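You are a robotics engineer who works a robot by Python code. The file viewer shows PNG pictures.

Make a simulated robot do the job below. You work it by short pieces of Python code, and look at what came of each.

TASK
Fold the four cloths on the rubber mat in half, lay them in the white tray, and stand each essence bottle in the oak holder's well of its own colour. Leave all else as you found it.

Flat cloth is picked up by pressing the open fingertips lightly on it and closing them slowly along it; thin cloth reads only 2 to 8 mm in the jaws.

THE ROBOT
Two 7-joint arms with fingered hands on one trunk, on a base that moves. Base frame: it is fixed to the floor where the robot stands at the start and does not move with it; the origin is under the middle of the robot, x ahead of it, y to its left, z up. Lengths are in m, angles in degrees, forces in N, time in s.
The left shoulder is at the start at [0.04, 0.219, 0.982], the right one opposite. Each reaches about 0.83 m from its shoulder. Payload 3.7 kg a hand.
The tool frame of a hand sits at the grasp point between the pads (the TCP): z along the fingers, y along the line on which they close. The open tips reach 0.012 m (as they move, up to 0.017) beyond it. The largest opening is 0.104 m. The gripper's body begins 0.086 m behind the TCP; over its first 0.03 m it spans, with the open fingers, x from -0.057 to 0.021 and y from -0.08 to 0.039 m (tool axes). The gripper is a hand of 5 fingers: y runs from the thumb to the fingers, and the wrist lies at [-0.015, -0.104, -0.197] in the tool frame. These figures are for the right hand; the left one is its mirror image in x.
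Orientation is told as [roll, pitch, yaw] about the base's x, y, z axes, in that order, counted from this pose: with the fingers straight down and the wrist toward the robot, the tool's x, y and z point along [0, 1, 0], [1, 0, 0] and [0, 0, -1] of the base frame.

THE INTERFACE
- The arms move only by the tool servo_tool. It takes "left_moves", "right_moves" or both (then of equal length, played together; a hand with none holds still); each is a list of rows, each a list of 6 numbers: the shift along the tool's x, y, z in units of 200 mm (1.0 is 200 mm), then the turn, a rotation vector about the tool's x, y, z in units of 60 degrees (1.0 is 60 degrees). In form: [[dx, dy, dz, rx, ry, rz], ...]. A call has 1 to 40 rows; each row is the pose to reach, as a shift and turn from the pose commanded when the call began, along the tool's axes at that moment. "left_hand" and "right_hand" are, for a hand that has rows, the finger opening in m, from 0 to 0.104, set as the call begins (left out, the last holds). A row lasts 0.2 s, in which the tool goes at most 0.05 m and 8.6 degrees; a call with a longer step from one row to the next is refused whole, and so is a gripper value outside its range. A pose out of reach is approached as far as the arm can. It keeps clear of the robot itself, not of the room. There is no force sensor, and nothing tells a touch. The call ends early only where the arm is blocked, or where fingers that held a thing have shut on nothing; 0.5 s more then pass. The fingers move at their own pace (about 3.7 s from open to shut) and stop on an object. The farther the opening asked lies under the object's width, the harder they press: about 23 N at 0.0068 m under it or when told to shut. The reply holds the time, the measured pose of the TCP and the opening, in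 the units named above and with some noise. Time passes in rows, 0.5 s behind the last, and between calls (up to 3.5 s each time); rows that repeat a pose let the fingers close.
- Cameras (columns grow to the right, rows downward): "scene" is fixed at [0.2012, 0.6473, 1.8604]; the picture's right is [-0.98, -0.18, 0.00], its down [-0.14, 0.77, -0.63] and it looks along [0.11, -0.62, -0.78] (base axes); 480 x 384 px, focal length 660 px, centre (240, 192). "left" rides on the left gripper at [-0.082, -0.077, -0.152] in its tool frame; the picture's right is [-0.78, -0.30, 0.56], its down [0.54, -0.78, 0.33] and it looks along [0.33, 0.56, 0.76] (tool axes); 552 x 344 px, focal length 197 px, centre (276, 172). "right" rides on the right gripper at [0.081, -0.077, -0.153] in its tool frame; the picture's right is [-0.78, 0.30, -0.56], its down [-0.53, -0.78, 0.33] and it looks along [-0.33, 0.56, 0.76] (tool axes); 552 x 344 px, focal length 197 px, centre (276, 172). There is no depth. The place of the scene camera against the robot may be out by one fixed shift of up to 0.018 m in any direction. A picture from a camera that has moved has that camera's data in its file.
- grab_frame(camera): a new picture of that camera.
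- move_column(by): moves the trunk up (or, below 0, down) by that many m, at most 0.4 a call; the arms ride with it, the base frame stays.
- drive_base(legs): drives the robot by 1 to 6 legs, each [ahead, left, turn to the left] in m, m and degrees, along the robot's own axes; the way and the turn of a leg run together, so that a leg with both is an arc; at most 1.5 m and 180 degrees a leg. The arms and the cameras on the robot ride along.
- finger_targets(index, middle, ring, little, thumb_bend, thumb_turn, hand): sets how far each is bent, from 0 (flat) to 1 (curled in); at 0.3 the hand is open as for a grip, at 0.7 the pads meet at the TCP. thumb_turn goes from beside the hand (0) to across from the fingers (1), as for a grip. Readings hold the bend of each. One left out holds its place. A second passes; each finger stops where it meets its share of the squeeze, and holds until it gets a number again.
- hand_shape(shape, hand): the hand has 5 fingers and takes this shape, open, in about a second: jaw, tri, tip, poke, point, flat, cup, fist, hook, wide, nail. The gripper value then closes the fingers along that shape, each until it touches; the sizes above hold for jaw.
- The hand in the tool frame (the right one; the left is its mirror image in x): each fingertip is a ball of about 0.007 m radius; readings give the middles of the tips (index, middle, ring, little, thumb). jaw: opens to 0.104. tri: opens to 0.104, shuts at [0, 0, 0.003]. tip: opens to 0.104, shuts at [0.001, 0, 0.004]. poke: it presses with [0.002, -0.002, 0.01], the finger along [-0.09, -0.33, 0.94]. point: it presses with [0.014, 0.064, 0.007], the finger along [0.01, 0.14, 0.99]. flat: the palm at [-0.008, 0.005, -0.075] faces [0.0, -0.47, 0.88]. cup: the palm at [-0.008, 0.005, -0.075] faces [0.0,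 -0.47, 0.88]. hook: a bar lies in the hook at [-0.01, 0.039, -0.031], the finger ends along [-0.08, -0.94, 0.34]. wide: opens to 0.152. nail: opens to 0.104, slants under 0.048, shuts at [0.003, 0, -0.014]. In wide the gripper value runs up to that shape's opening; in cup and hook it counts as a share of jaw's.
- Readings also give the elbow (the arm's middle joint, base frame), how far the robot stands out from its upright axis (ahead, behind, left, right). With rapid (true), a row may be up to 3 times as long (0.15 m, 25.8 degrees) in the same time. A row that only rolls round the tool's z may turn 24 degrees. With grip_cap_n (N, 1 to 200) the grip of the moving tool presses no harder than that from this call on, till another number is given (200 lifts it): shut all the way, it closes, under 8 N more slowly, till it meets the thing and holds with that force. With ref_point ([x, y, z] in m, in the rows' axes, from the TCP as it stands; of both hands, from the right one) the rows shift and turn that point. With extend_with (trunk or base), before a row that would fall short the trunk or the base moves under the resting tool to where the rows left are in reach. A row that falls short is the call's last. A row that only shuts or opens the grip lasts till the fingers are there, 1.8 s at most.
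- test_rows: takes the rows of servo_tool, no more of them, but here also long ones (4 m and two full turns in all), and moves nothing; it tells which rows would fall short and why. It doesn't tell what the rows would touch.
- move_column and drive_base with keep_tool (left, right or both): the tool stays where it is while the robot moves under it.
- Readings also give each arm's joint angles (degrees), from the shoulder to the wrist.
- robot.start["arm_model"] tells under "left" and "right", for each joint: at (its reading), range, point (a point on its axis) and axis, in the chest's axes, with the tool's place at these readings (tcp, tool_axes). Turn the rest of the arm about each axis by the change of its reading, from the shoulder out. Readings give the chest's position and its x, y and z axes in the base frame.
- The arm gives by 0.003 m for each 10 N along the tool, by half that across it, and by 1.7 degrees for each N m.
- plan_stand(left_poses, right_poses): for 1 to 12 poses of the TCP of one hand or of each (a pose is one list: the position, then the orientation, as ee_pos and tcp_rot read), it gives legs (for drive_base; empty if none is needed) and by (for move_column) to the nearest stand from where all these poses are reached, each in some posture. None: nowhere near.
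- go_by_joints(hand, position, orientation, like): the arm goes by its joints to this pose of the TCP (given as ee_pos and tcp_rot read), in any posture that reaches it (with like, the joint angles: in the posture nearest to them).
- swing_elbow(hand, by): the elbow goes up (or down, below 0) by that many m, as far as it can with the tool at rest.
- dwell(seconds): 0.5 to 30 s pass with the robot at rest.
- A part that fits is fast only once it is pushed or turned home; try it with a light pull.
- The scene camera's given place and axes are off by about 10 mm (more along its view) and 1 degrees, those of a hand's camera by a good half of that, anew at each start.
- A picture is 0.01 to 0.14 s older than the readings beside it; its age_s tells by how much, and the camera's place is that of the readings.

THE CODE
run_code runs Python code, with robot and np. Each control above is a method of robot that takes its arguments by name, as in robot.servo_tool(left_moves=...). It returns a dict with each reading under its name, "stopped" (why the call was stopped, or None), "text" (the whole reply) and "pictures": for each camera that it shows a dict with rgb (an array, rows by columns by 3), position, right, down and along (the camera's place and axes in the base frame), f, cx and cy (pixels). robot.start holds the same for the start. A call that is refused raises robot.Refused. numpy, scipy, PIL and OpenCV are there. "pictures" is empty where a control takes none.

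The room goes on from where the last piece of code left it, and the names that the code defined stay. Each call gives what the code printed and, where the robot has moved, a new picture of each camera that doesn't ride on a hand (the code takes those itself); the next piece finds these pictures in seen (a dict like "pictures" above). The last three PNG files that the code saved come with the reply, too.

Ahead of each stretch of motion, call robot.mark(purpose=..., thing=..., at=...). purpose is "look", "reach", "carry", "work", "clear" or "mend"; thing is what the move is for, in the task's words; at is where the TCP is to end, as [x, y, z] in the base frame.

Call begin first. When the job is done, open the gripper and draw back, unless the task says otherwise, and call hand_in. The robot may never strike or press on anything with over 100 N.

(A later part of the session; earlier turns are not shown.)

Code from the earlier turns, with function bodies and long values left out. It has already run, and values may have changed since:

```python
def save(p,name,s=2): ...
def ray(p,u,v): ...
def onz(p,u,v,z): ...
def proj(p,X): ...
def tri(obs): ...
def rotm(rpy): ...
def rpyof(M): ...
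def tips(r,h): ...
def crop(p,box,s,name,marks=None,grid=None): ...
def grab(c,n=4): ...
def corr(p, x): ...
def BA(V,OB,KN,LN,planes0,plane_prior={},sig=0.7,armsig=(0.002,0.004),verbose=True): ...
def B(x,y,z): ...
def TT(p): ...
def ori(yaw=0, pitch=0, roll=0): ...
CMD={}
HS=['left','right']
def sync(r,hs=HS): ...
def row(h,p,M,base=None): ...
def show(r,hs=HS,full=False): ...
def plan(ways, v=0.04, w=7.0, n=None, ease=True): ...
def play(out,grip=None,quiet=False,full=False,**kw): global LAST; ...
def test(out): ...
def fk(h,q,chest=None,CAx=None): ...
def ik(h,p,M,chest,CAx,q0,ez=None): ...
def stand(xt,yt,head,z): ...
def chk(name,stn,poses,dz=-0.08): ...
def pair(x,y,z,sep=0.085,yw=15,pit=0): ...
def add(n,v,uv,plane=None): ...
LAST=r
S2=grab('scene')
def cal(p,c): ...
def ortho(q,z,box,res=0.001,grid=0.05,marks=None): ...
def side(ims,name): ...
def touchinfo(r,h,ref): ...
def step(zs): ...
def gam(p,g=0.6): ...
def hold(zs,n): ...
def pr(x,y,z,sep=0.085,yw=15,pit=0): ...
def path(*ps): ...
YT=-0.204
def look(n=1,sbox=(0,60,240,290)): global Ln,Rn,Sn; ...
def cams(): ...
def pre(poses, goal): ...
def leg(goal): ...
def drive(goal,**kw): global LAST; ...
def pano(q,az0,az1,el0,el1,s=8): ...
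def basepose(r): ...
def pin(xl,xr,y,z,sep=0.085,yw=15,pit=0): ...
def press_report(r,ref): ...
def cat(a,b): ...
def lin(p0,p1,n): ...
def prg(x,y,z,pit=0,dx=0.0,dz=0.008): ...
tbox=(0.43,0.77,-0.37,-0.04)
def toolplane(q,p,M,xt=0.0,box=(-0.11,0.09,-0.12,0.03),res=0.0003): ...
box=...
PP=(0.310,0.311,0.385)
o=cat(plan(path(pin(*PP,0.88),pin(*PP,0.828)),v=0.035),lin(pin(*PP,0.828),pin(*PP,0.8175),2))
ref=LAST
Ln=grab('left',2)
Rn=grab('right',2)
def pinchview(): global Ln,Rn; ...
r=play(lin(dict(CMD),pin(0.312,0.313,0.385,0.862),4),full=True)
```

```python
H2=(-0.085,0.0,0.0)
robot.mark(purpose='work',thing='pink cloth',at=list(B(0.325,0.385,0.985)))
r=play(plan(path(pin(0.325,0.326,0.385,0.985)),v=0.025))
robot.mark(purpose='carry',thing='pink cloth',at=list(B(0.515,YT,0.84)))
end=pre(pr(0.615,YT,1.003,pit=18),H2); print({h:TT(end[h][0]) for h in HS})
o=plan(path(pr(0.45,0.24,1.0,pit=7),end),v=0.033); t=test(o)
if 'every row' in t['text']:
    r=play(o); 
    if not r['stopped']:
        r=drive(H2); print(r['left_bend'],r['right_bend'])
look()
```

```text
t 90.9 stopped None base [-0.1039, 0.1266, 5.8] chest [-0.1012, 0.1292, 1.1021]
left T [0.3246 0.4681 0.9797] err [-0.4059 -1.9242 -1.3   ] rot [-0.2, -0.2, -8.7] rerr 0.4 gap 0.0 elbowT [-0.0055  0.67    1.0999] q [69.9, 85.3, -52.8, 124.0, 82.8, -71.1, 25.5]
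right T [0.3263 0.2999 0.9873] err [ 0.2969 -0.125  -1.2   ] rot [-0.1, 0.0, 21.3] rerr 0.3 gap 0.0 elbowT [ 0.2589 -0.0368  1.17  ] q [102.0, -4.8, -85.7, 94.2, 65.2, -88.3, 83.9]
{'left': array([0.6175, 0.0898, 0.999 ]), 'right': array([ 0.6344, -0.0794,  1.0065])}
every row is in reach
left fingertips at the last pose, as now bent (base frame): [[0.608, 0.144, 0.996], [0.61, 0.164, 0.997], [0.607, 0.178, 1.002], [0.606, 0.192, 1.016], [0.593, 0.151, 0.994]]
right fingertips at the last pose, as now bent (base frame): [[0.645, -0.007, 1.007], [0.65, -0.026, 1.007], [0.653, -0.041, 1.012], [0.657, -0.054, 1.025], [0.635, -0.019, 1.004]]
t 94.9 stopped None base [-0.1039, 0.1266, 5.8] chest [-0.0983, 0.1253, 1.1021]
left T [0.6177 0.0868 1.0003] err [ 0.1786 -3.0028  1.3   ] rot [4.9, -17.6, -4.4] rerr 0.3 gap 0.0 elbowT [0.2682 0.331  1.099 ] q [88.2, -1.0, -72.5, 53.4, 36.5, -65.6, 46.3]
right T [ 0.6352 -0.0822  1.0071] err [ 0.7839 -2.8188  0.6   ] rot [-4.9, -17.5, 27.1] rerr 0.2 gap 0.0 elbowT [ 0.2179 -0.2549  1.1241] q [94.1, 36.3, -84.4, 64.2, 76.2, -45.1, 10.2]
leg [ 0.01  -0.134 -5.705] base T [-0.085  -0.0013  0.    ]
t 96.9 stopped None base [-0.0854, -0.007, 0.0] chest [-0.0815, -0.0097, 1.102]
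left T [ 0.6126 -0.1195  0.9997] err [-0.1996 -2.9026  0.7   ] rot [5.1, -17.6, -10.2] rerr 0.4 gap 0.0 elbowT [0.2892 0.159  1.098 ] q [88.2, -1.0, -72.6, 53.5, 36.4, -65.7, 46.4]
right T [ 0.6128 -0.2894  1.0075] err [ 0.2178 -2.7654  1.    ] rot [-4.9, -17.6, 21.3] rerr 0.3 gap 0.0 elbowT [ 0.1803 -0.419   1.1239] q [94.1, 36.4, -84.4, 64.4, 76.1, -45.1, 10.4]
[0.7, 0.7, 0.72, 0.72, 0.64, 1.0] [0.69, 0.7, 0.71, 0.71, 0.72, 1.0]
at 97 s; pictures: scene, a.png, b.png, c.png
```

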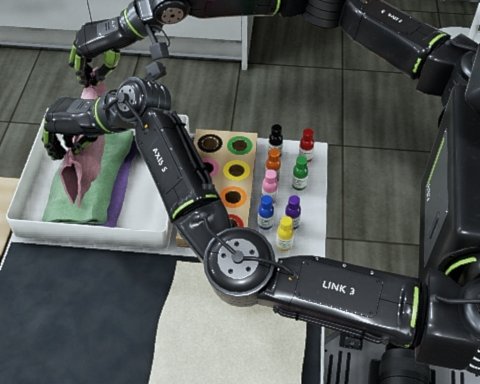

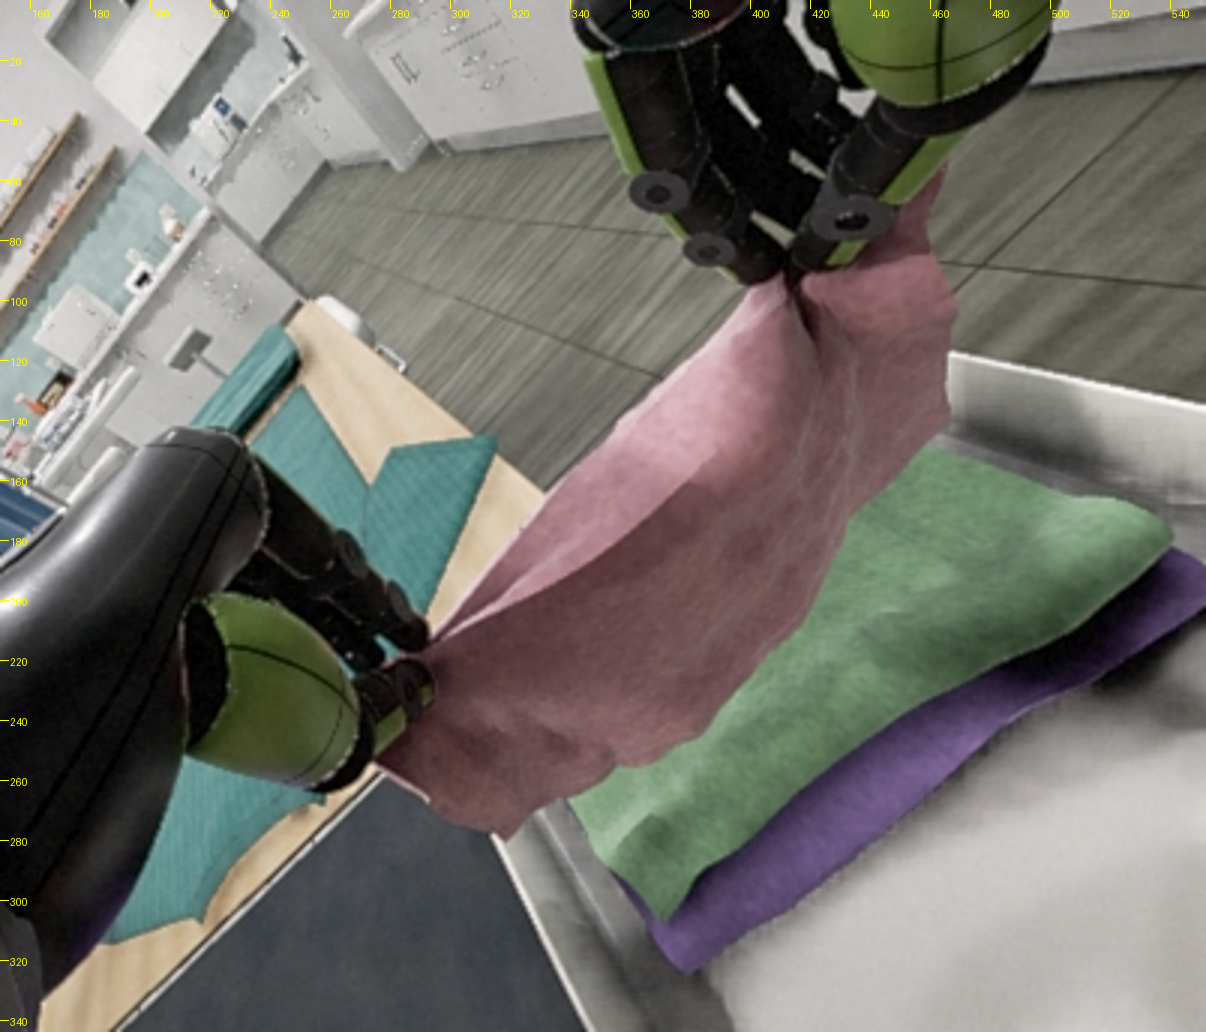

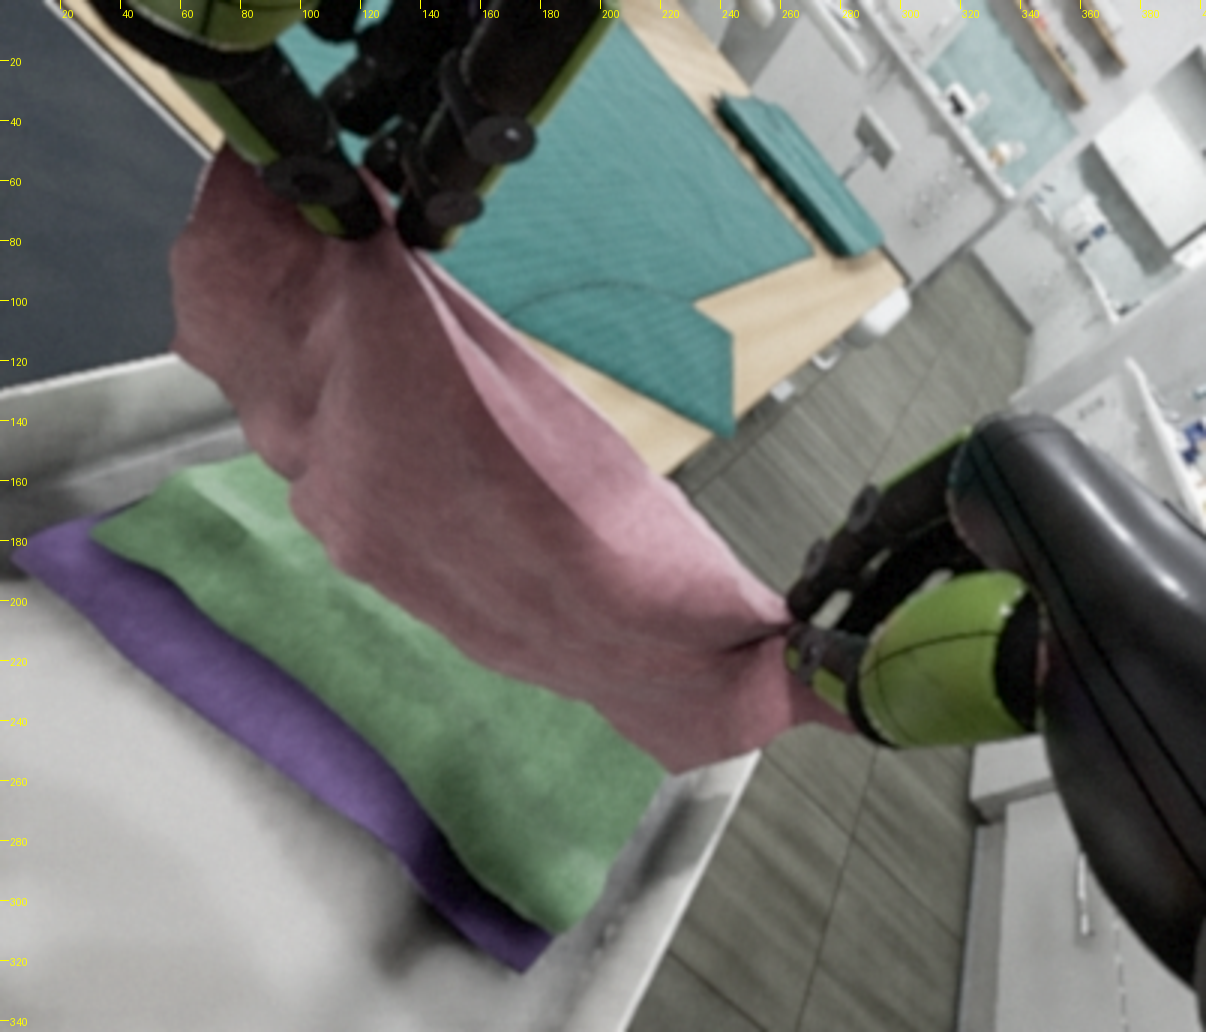

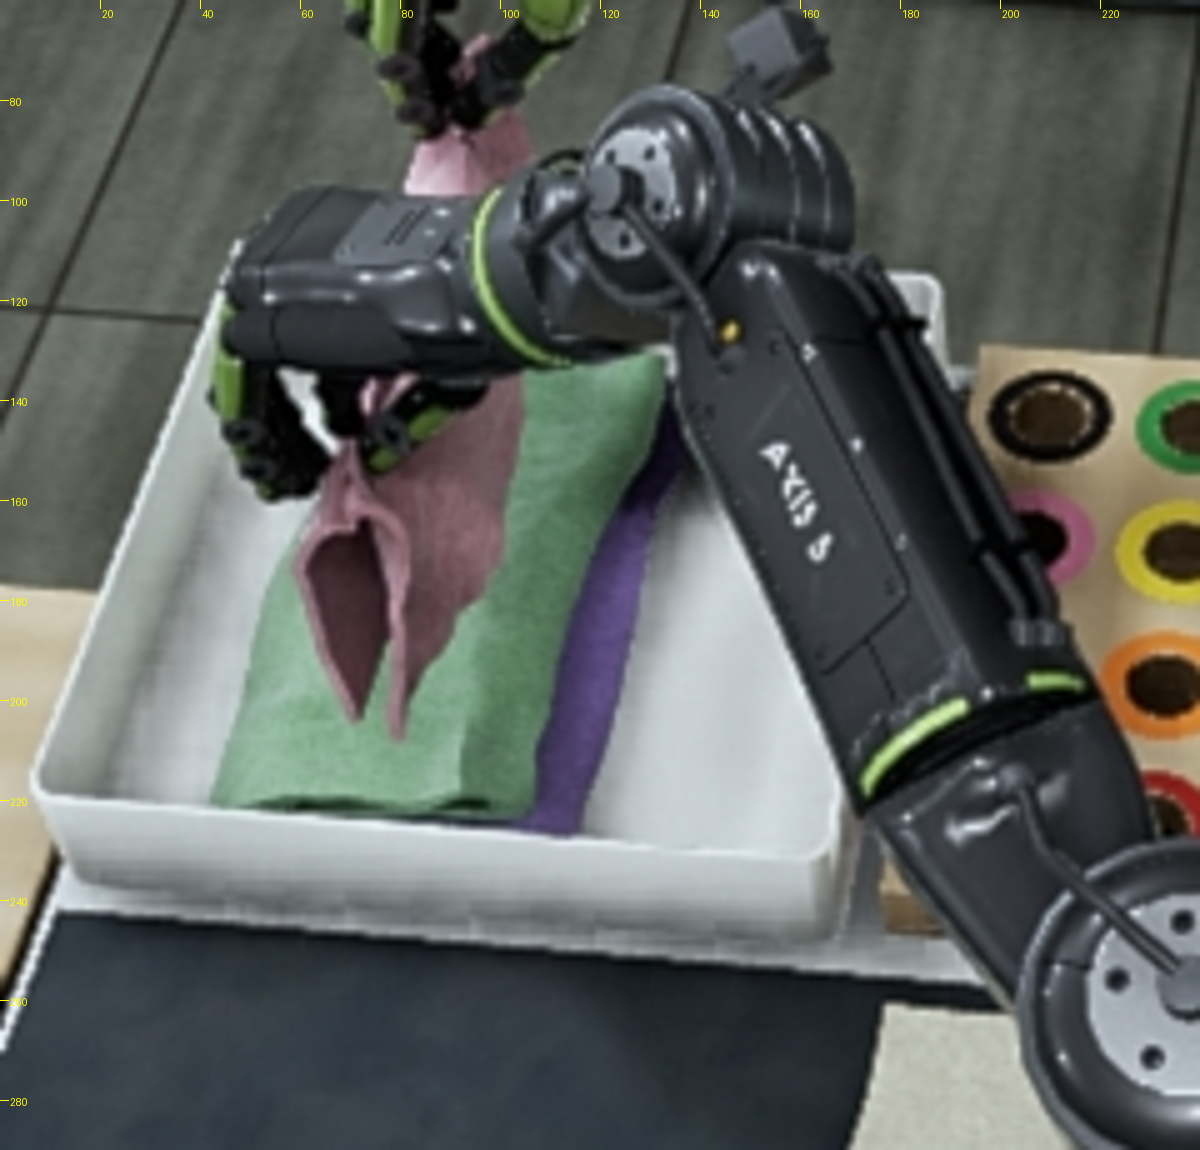

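```python
l,rr,s_=cams()
for n,o in {'nl':[(l,319,280),(rr,57,117),(s_,80,207.5)],'nr':[(l,467,143),(rr,225,258)],'m':[(l,384,244),(rr,112,190)]}.items():
    p,e=tri(o); print(n,TT(p),e)
for h in HS: CMD[h]=(CMD[h][0]+B(0,-0.0027,0.0008),CMD[h][1])
Y3=-0.205
o=plan(path(pr(0.638,Y3,0.975,pit=21),pr(0.642,Y3,0.94,pit=22),pr(0.612,Y3,0.922,pit=21),pr(0.575,Y3,0.898,pit=19),pr(0.54,Y3,0.868,pit=16),pr(0.514,Y3,0.84,pit=13)),v=0.019)
t=test(o)
```

```text
nl [ 0.6044 -0.0733  0.8892] [0.0023, 0.0021, 0.0002]
nr [ 0.6249 -0.318   0.8644] [0.0034, 0.0034]
m [ 0.5865 -0.1643  0.8878] [0.0016, 0.0016]
every row is in reach
left fingertips at the last pose, as now bent (base frame): [[0.526, -0.073, 0.832], [0.53, -0.053, 0.831], [0.528, -0.039, 0.837], [0.53, -0.025, 0.85], [0.511, -0.064, 0.83]]
right fingertips at the last pose, as now bent (base frame): [[0.547, -0.225, 0.842], [0.551, -0.244, 0.843], [0.552, -0.26, 0.847], [0.556, -0.273, 0.859], [0.536, -0.236, 0.841]]
at 99 s; pictures: scene
```

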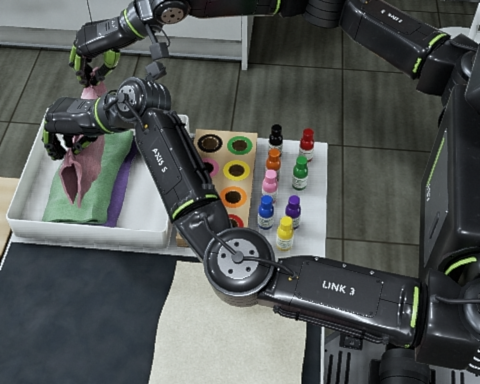

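```python
Y3=-0.208
o=plan(path(pr(0.642,Y3,0.978,pit=22),pr(0.648,Y3,0.945,pit=23),pr(0.616,Y3,0.925,pit=21),pr(0.577,Y3,0.899,pit=19),pr(0.541,Y3,0.868,pit=16),pr(0.514,Y3,0.84,pit=13)),v=0.019)
r=play(o,full=True); look()
```

```text
t 101.9 stopped None base [-0.0855, -0.007, 0.1] chest [-0.0822, -0.0087, 1.1019]
left T [ 0.5138 -0.1219  0.8354] err [-0.1701  1.0636 -0.6   ] rot [3.6, -12.9, -9.7] rerr 0.4 gap 0.0 elbowT [0.2823 0.201  1.0201] q [74.7, 6.5, -86.3, 77.2, 27.1, -69.7, 69.8]
    [0.7, 0.7, 0.72, 0.72, 0.64, 1.0] [[-0.0057, 0.0024, 0.0046], [0.0136, 0.0024, 0.0057], [0.0282, -0.0006, -0.0008], [0.0425, 0.0021, -0.0118], [0.0002, -0.0145, 0.0015]]
right T [ 0.5146 -0.2912  0.8433] err [ 0.6274  1.8478 -0.2   ] rot [-3.3, -12.7, 21.0] rerr 0.2 gap 0.0 elbowT [ 0.1197 -0.4732  1.056 ] q [77.3, 50.7, -87.4, 89.3, 55.1, -38.0, 31.7]
    [0.69, 0.7, 0.71, 0.71, 0.72, 1.0] [[0.0073, 0.0093, 0.0041], [-0.0113, 0.006, 0.0045], [-0.0277, 0.002, 0.0004], [-0.0419, 0.0044, -0.0117], [0.0021, -0.005, 0.0017]]
at 102 s; pictures: scene, a.png, b.png, c.png
```

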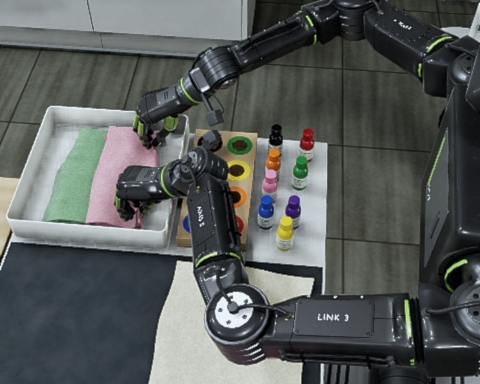

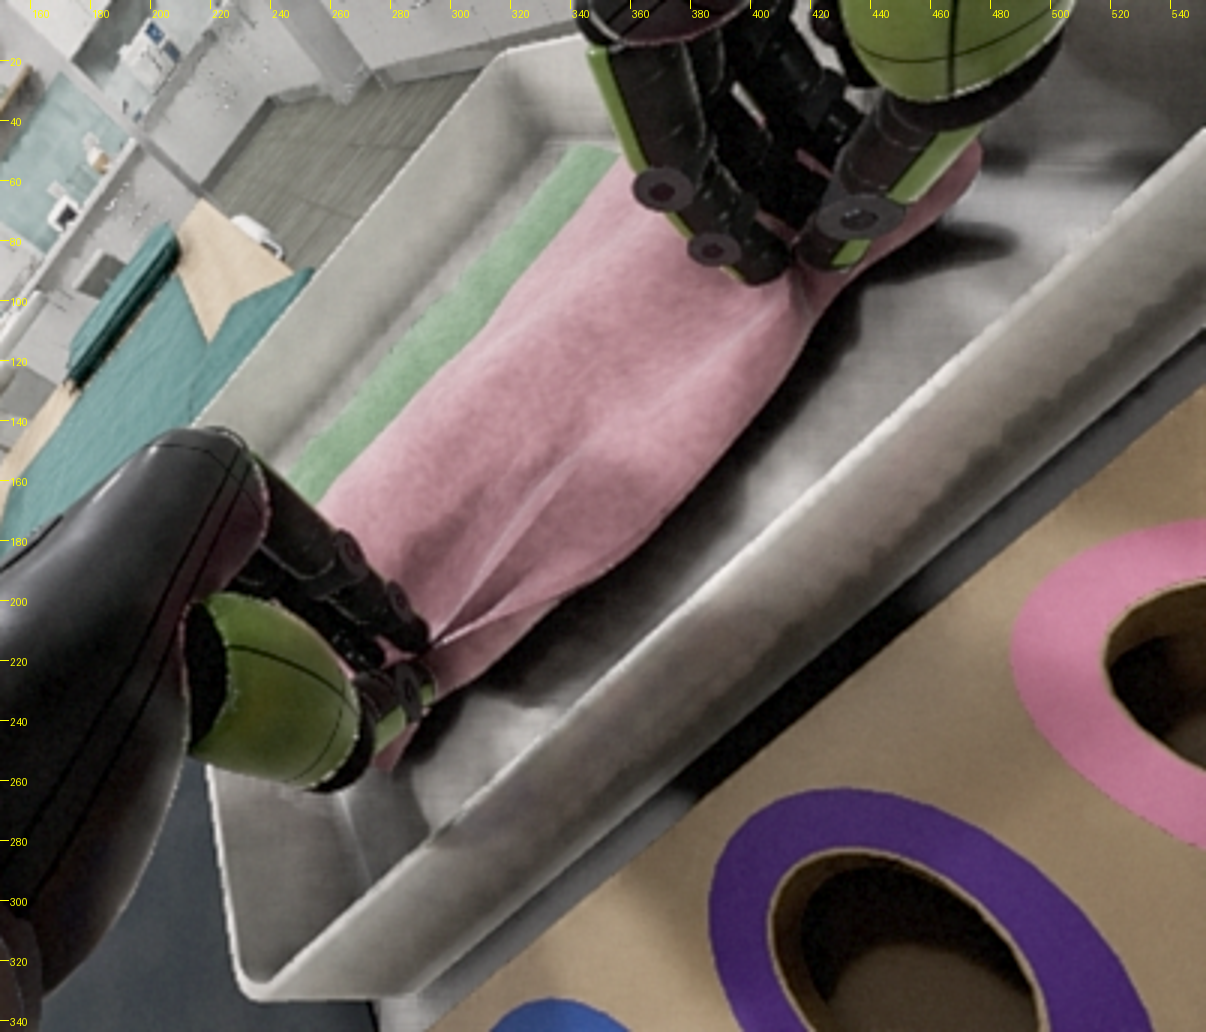

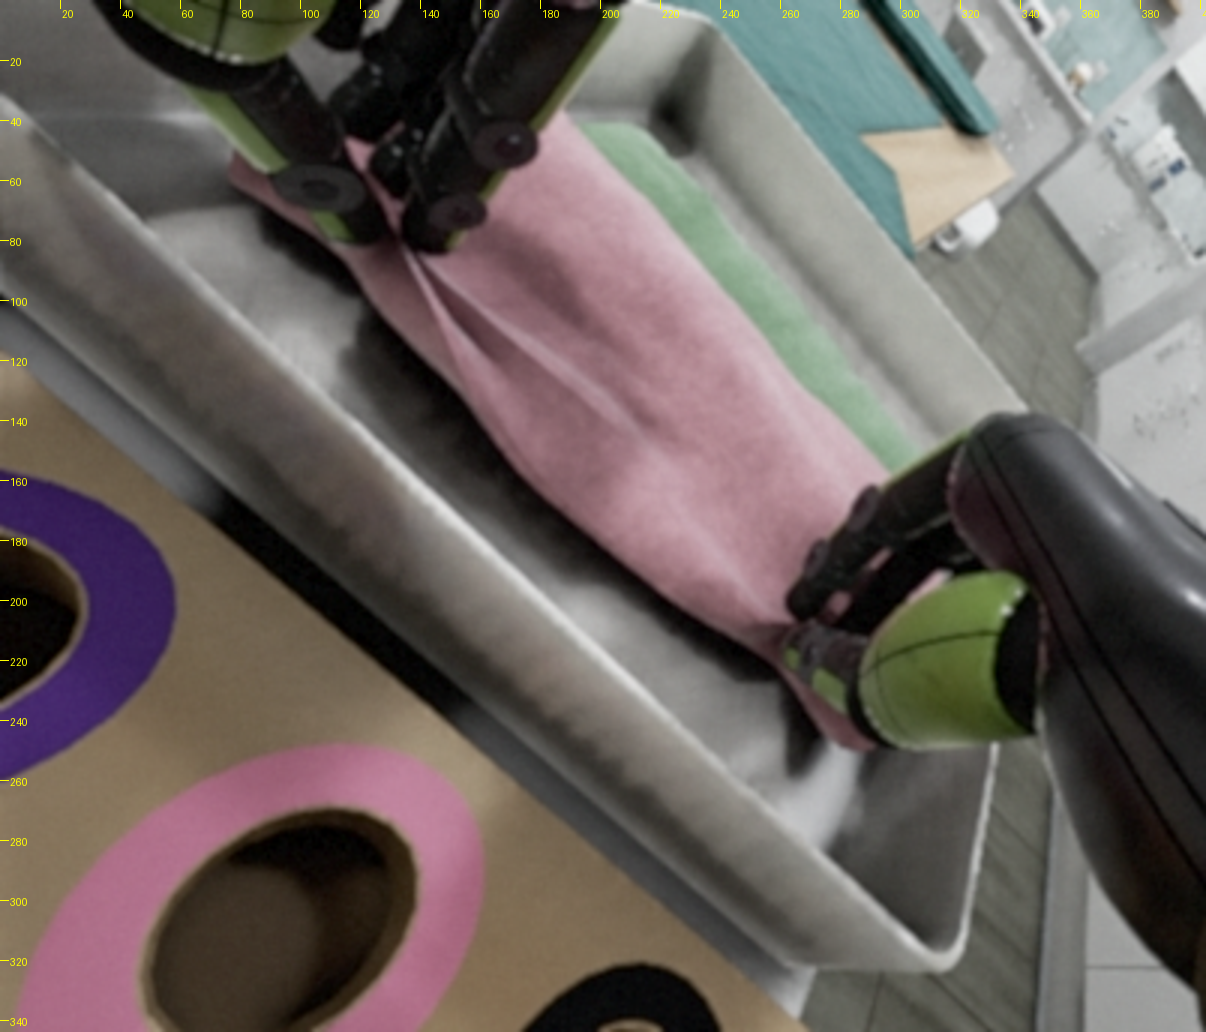

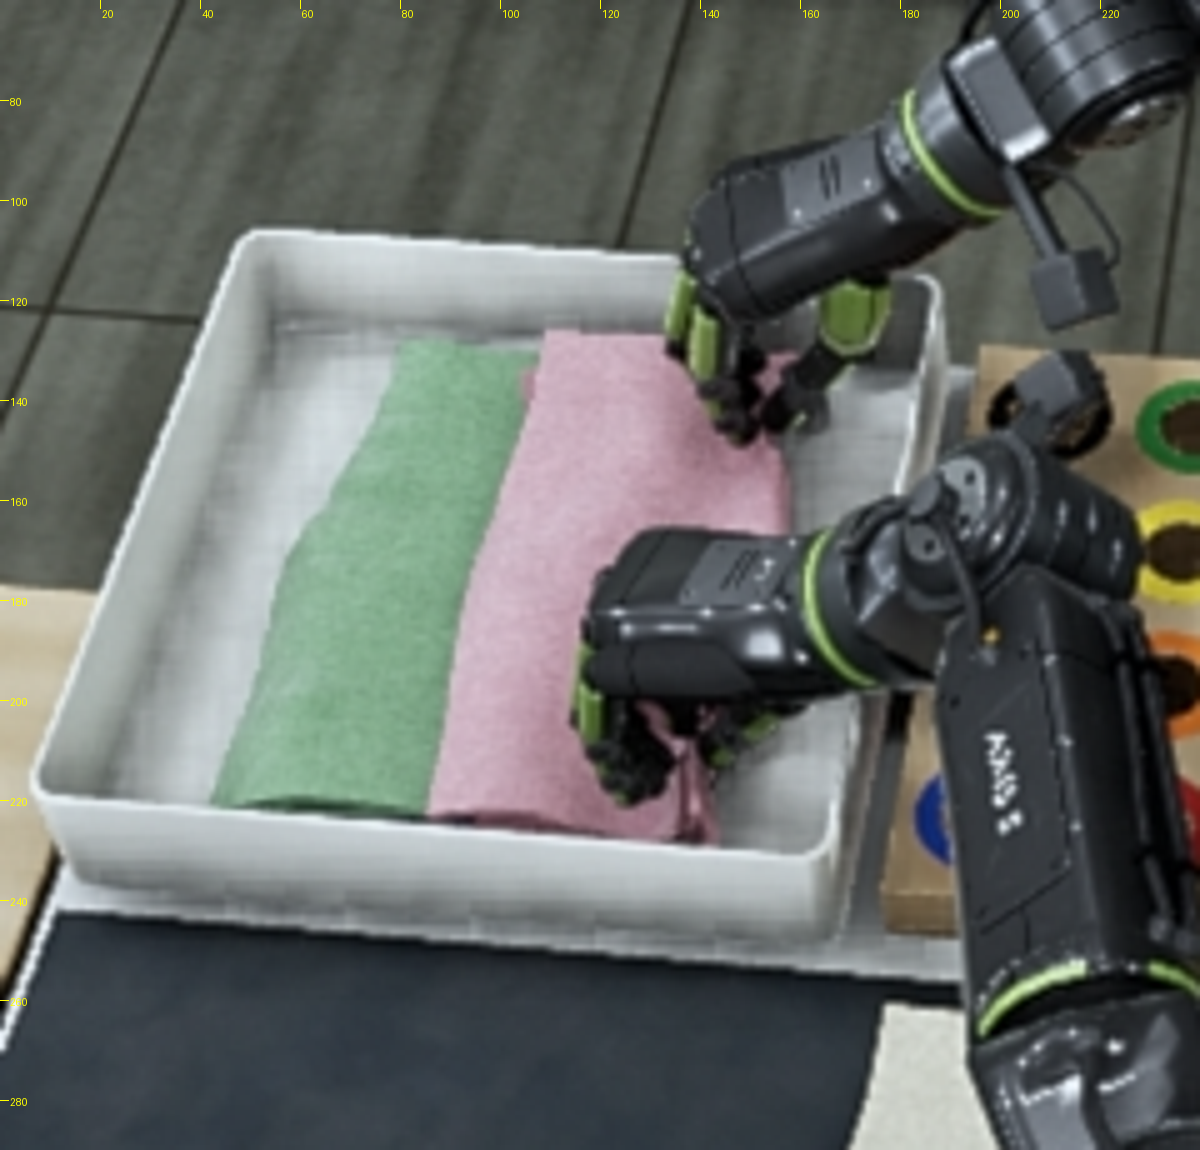

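```python
VIEWS={'L9':('left',Ln),'R9':('right',Rn)}
robot.mark(purpose='clear',thing='pink cloth',at=list(B(0.49,Y3,0.96)))
o=plan(path(pr(0.512,Y3,0.85,pit=13)),n=4,ease=False)
r=play(o,{'left':0.035,'right':0.035},quiet=True)
print(r['left_finger_gap'],r['right_finger_gap'])
o=plan(path(pr(0.51,Y3,0.90,pit=10),pr(0.48,Y3+0.04,0.965,pit=3)),v=0.03)
r=play(o,{'left':0.055,'right':0.055})
look(3); VIEWS['L10']=('left',Ln); VIEWS['R10']=('right',Rn)
l,rr,s_=cams()
side([ortho(l,0.822,tbox,0.0007,0.02),ortho(rr,0.822,tbox,0.0007,0.02),ortho(s_,0.822,tbox,0.0007,0.02)],'c.png')
```

```text
0.0353 0.0349
t 105.7 stopped None base [-0.0855, -0.007, 0.1] chest [-0.0822, -0.0083, 1.1017]
left T [ 0.4794 -0.082   0.9609] err [-0.5759  0.9782 -0.1   ] rot [1.2, -3.2, -9.2] rerr 0.5 gap 0.0533 elbowT [0.2929 0.235  1.086 ] q [86.0, 12.8, -75.0, 86.9, 49.1, -85.4, 60.4]
right T [ 0.4798 -0.2496  0.9694] err [-0.2166  3.414   0.9   ] rot [-0.7, -3.2, 20.5] rerr 0.4 gap 0.0547 elbowT [ 0.1364 -0.4639  1.1199] q [94.1, 47.8, -84.7, 94.0, 74.0, -62.4, 29.2]
at 106 s; pictures: scene, a.png, b.png, c.png
```

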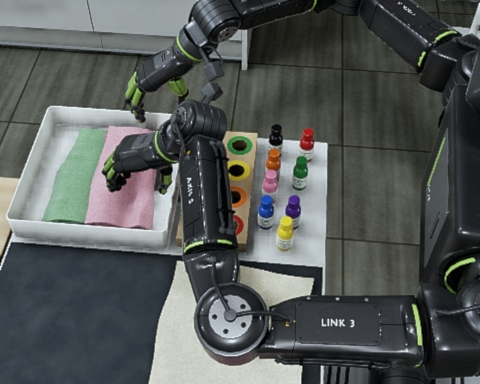

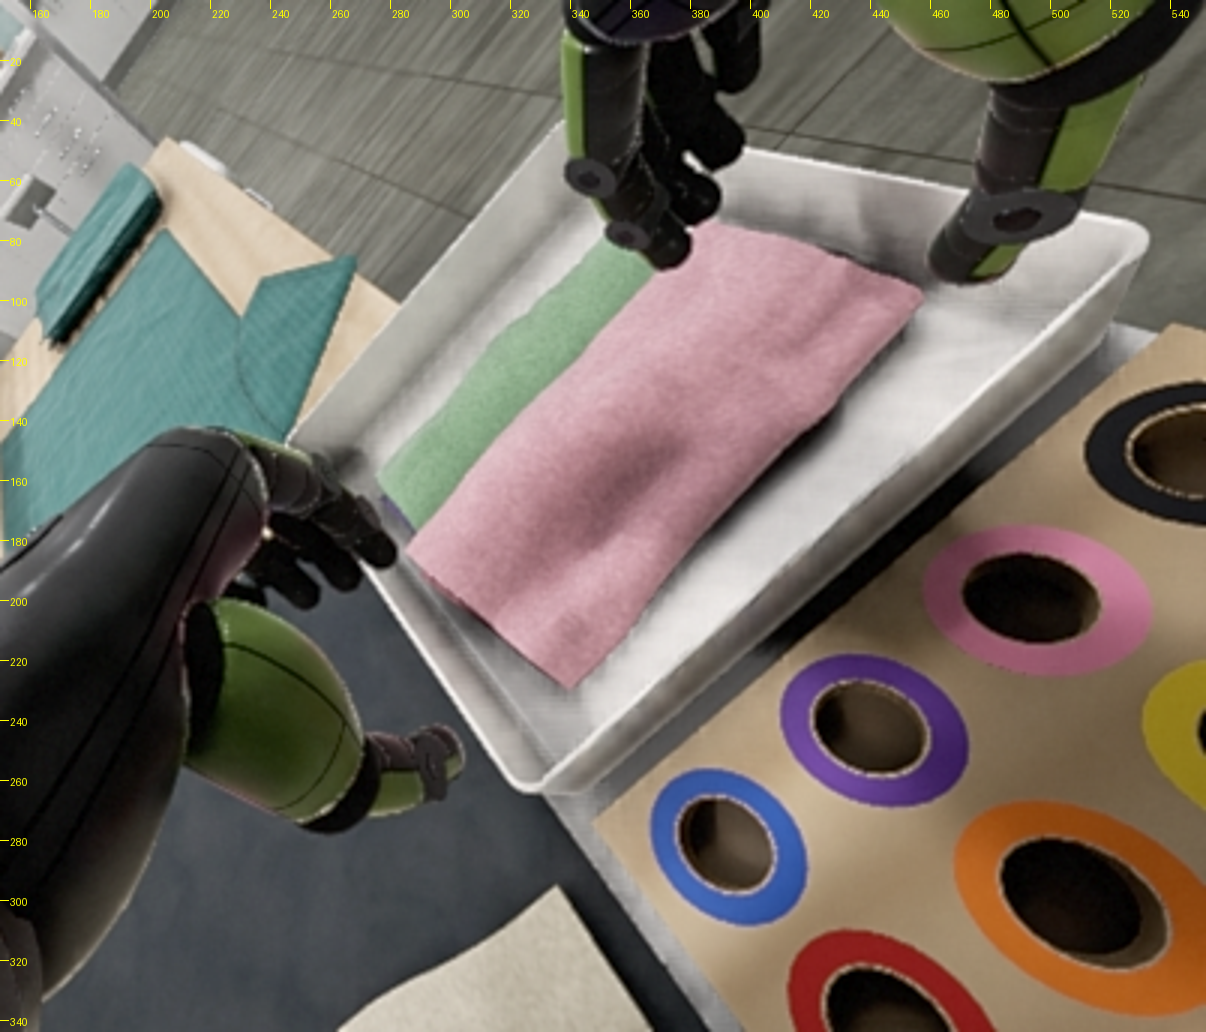

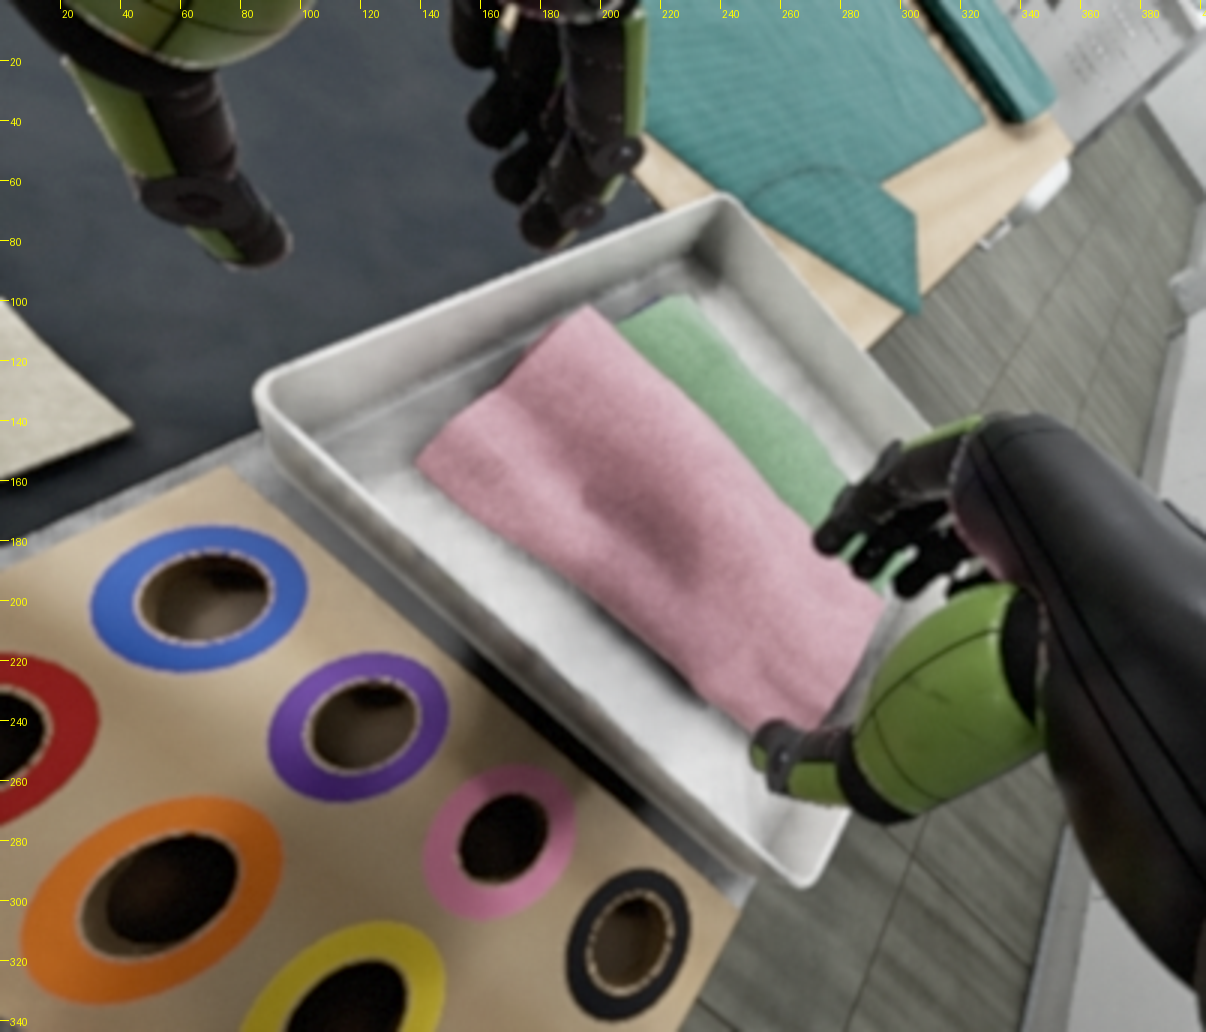

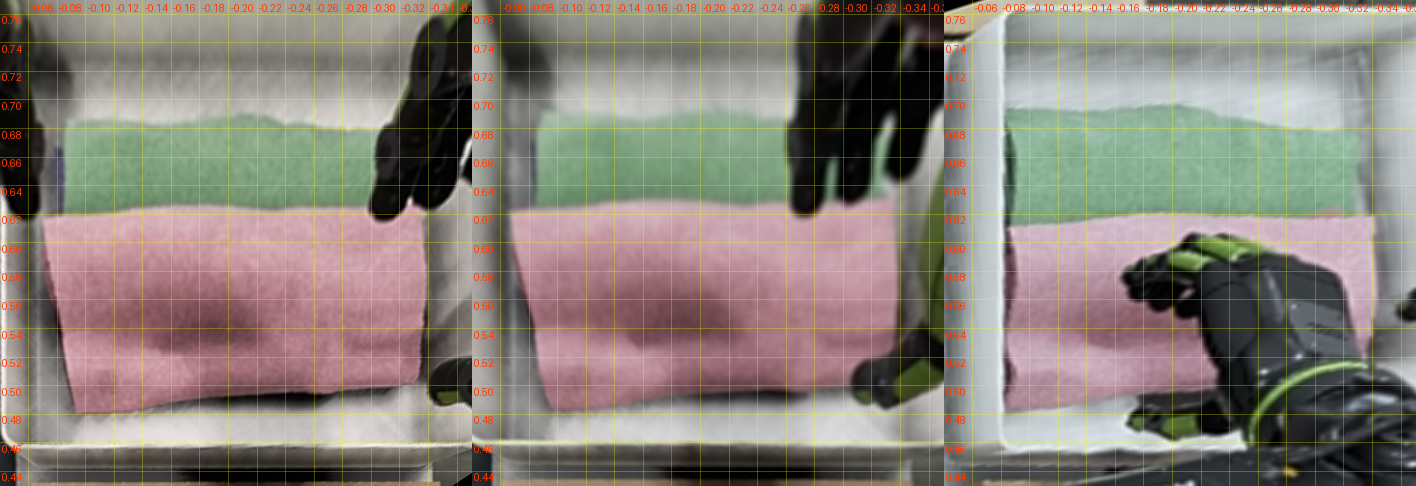

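```python
CMD['left']=(CMD['left'][0]+B(0,0.0005,0),CMD['left'][1]); CMD['right']=(CMD['right'][0]+B(0,0.0025,0.0005),CMD['right'][1])
robot.mark(purpose='reach',thing='beige cloth',at=list(B(0.31,0.103,0.817)))
test(plan(path(pr(0.31,0.103,0.95),pr(0.31,0.103,0.818)),v=0.04))
o=plan(path(pr(0.31,0.103,0.95)),v=0.04)
r=play(o)
L11=grab('left',2);R11=grab('right',2); S11=grab('scene',6); VIEWS['R11']=('right',R11); VIEWS['L11']=('left',L11)
box=(0.12,0.50,-0.10,0.32)
side([ortho(cal(L11,'left'),0.806,box,0.0007,0.02),ortho(cal(R11,'right'),0.808,box,0.0007,0.02)],'a.png')
side([ortho(cal(S2,'scene'),0.807,box,0.0007,0.02),ortho(cal(S11,'scene'),0.825,tbox,0.0007,0.02)],'b.png')
```

```text
every row is in reach
left fingertips at the last pose, as now bent (base frame): [[0.323, 0.208, 0.809], [0.327, 0.224, 0.809], [0.33, 0.241, 0.812], [0.334, 0.256, 0.825], [0.256, 0.225, 0.81]]
right fingertips at the last pose, as now bent (base frame): [[0.338, 0.067, 0.816], [0.344, 0.051, 0.816], [0.35, 0.035, 0.821], [0.357, 0.022, 0.833], [0.274, 0.037, 0.817]]
t 108.8 stopped None base [-0.0855, -0.007, 0.1] chest [-0.0835, -0.0056, 1.1013]
left T [0.31   0.1891 0.9451] err [ 0.0186  1.1442 -0.9   ] rot [0.3, -0.4, -9.1] rerr 0.5 gap 0.0533 elbowT [0.1162 0.4999 1.083 ] q [75.9, 72.5, -63.5, 142.0, 65.4, -82.2, 59.1]
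right T [0.3099 0.0192 0.9516] err [-0.0594  1.2118 -1.9   ] rot [-0.3, -0.4, 20.6] rerr 0.5 gap 0.0547 elbowT [ 0.2327 -0.3157  1.1431] q [97.4, 15.3, -87.1, 119.2, 61.3, -86.8, 84.3]
at 109 s; pictures: scene, a.png, b.png
```

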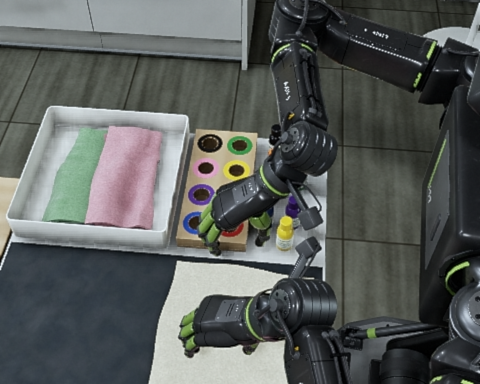

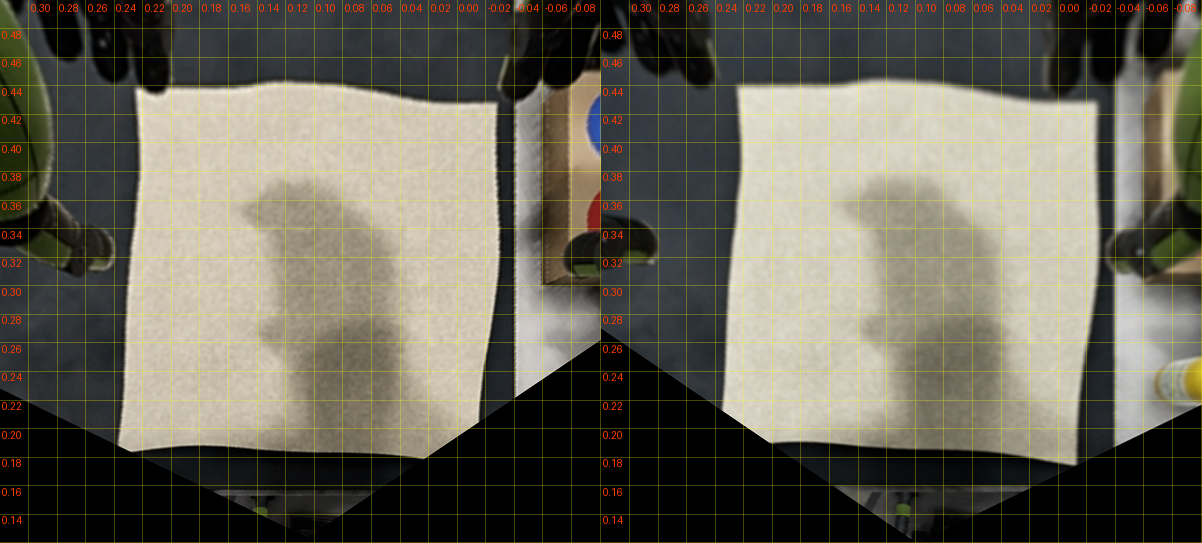

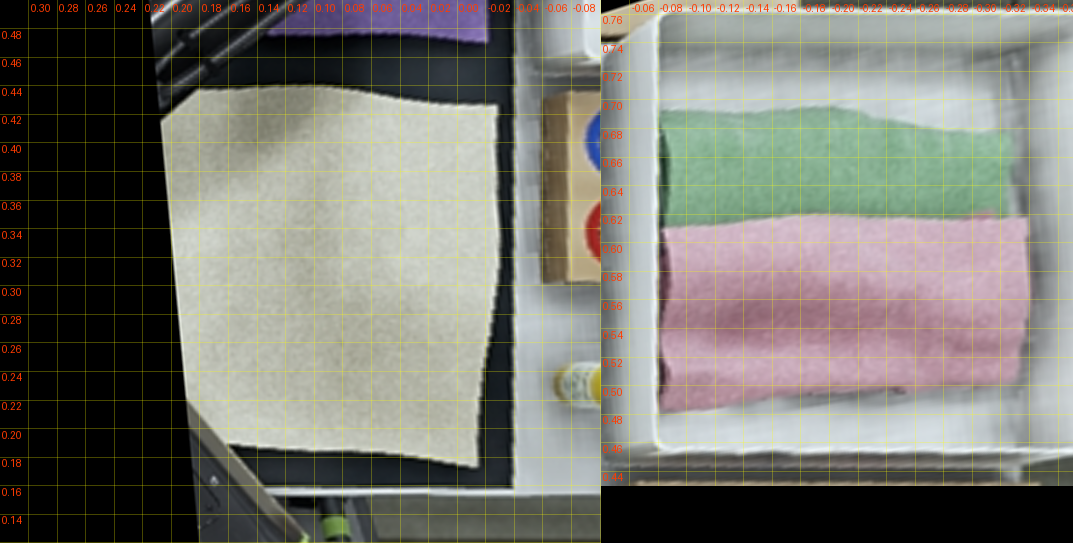

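```python
CMD['left']=(CMD['left'][0]+B(0,0.001,-0.0007),CMD['left'][1]); CMD['right']=(CMD['right'][0]+B(0,0.001,-0.0012),CMD['right'][1])
BP=(0.3135,0.3045,0.10)
o=cat(plan(path(pin(*BP,0.88),pin(*BP,0.828)),v=0.035),lin(pin(*BP,0.828),pin(*BP,0.818),2))
ref=LAST; r=play(o); press_report(r,ref)
```

```text
t 110.6 stopped None base [-0.0855, -0.007, 0.1] chest [-0.0844, -0.0058, 1.1021]
left T [0.3144 0.1852 0.8159] err [0.9473 0.1848 1.9   ] rot [0.1, -0.3, -12.2] rerr 0.3 gap 0.0536 elbowT [0.1062 0.4999 1.0451] q [57.8, 72.1, -77.0, 137.9, 37.7, -64.9, 62.0]
right T [0.305  0.0144 0.8216] err [ 0.5359 -0.625   0.1   ] rot [-0.3, -0.2, 17.6] rerr 0.4 gap 0.0547 elbowT [ 0.2353 -0.3099  1.0701] q [84.8, 14.1, -102.1, 118.6, 41.3, -81.8, 94.2]
left 0.8140 dz 1.9 dy [ 0.  -0.7  0.   0.   0. ] dzt [0. 0. 0. 0. 0.] gap 0.0536
right 0.8215 dz 0.1 dy [0. 0. 0. 0. 0.] dzt [0. 0. 0. 0. 0.] gap 0.0547
at 111 s; pictures: scene
```

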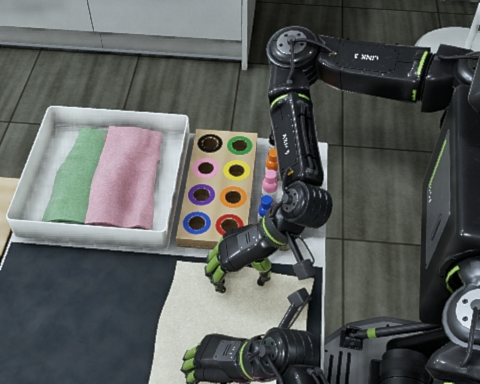

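```python
r=play(hold({'left':0.8143,'right':0.8198},1),quiet=True); press_report(r,ref)
if touchinfo(r,'right',ref)[0]>0.7:
    robot.mark(purpose='work',thing='beige cloth',at=list(B(0.309,0.10,0.817)))
    r=play(hold({'left':0.8143,'right':0.8198},11),{'left':0.0,'right':0.0},full=True)
pinchview()
```

```text
left 0.8143 dz 1.6 dy [ 0.  -0.7  0.   0.   0. ] dzt [0. 0. 0. 0. 0.] gap 0.0547
right 0.8198 dz 1.0 dy [-1.5  0.   0.   0.   0. ] dzt [-0.1  0.   0.   0.   0. ] gap 0.0547
t 116.2 stopped None base [-0.0855, -0.007, 0.1] chest [-0.0849, -0.0061, 1.1021]
left T [0.3139 0.1844 0.8162] err [ 0.3703 -0.5616  1.9   ] rot [0.0, -0.4, -12.3] rerr 0.4 gap 0.0 elbowT [0.1062 0.5    1.0441] q [57.8, 72.1, -77.0, 137.9, 37.8, -64.7, 62.0]
    [0.71, 0.73, 0.72, 0.72, 0.62, 1.0] [[-0.006, 0.0009, 0.0033], [0.0111, -0.0036, 0.0021], [0.0287, 0.0005, 0.0006], [0.043, 0.002, -0.0133], [-0.0012, -0.0135, 0.0017]]
right T [0.305  0.0153 0.8231] err [0.5258 0.2805 3.3   ] rot [-0.2, -0.3, 17.6] rerr 0.4 gap 0.0 elbowT [ 0.2365 -0.3089  1.07  ] q [84.9, 13.9, -101.9, 118.5, 41.5, -81.9, 94.0]
    [0.69, 0.71, 0.72, 0.72, 0.67, 1.0] [[0.0056, 0.003, 0.0031], [-0.0073, 0.0032, 0.0045], [-0.0277, 0.0, 0.0013], [-0.0431, 0.0001, -0.0118], [0.0012, -0.0134, 0.003]]
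at 116 s; pictures: scene, a.png, b.png, c.png
```

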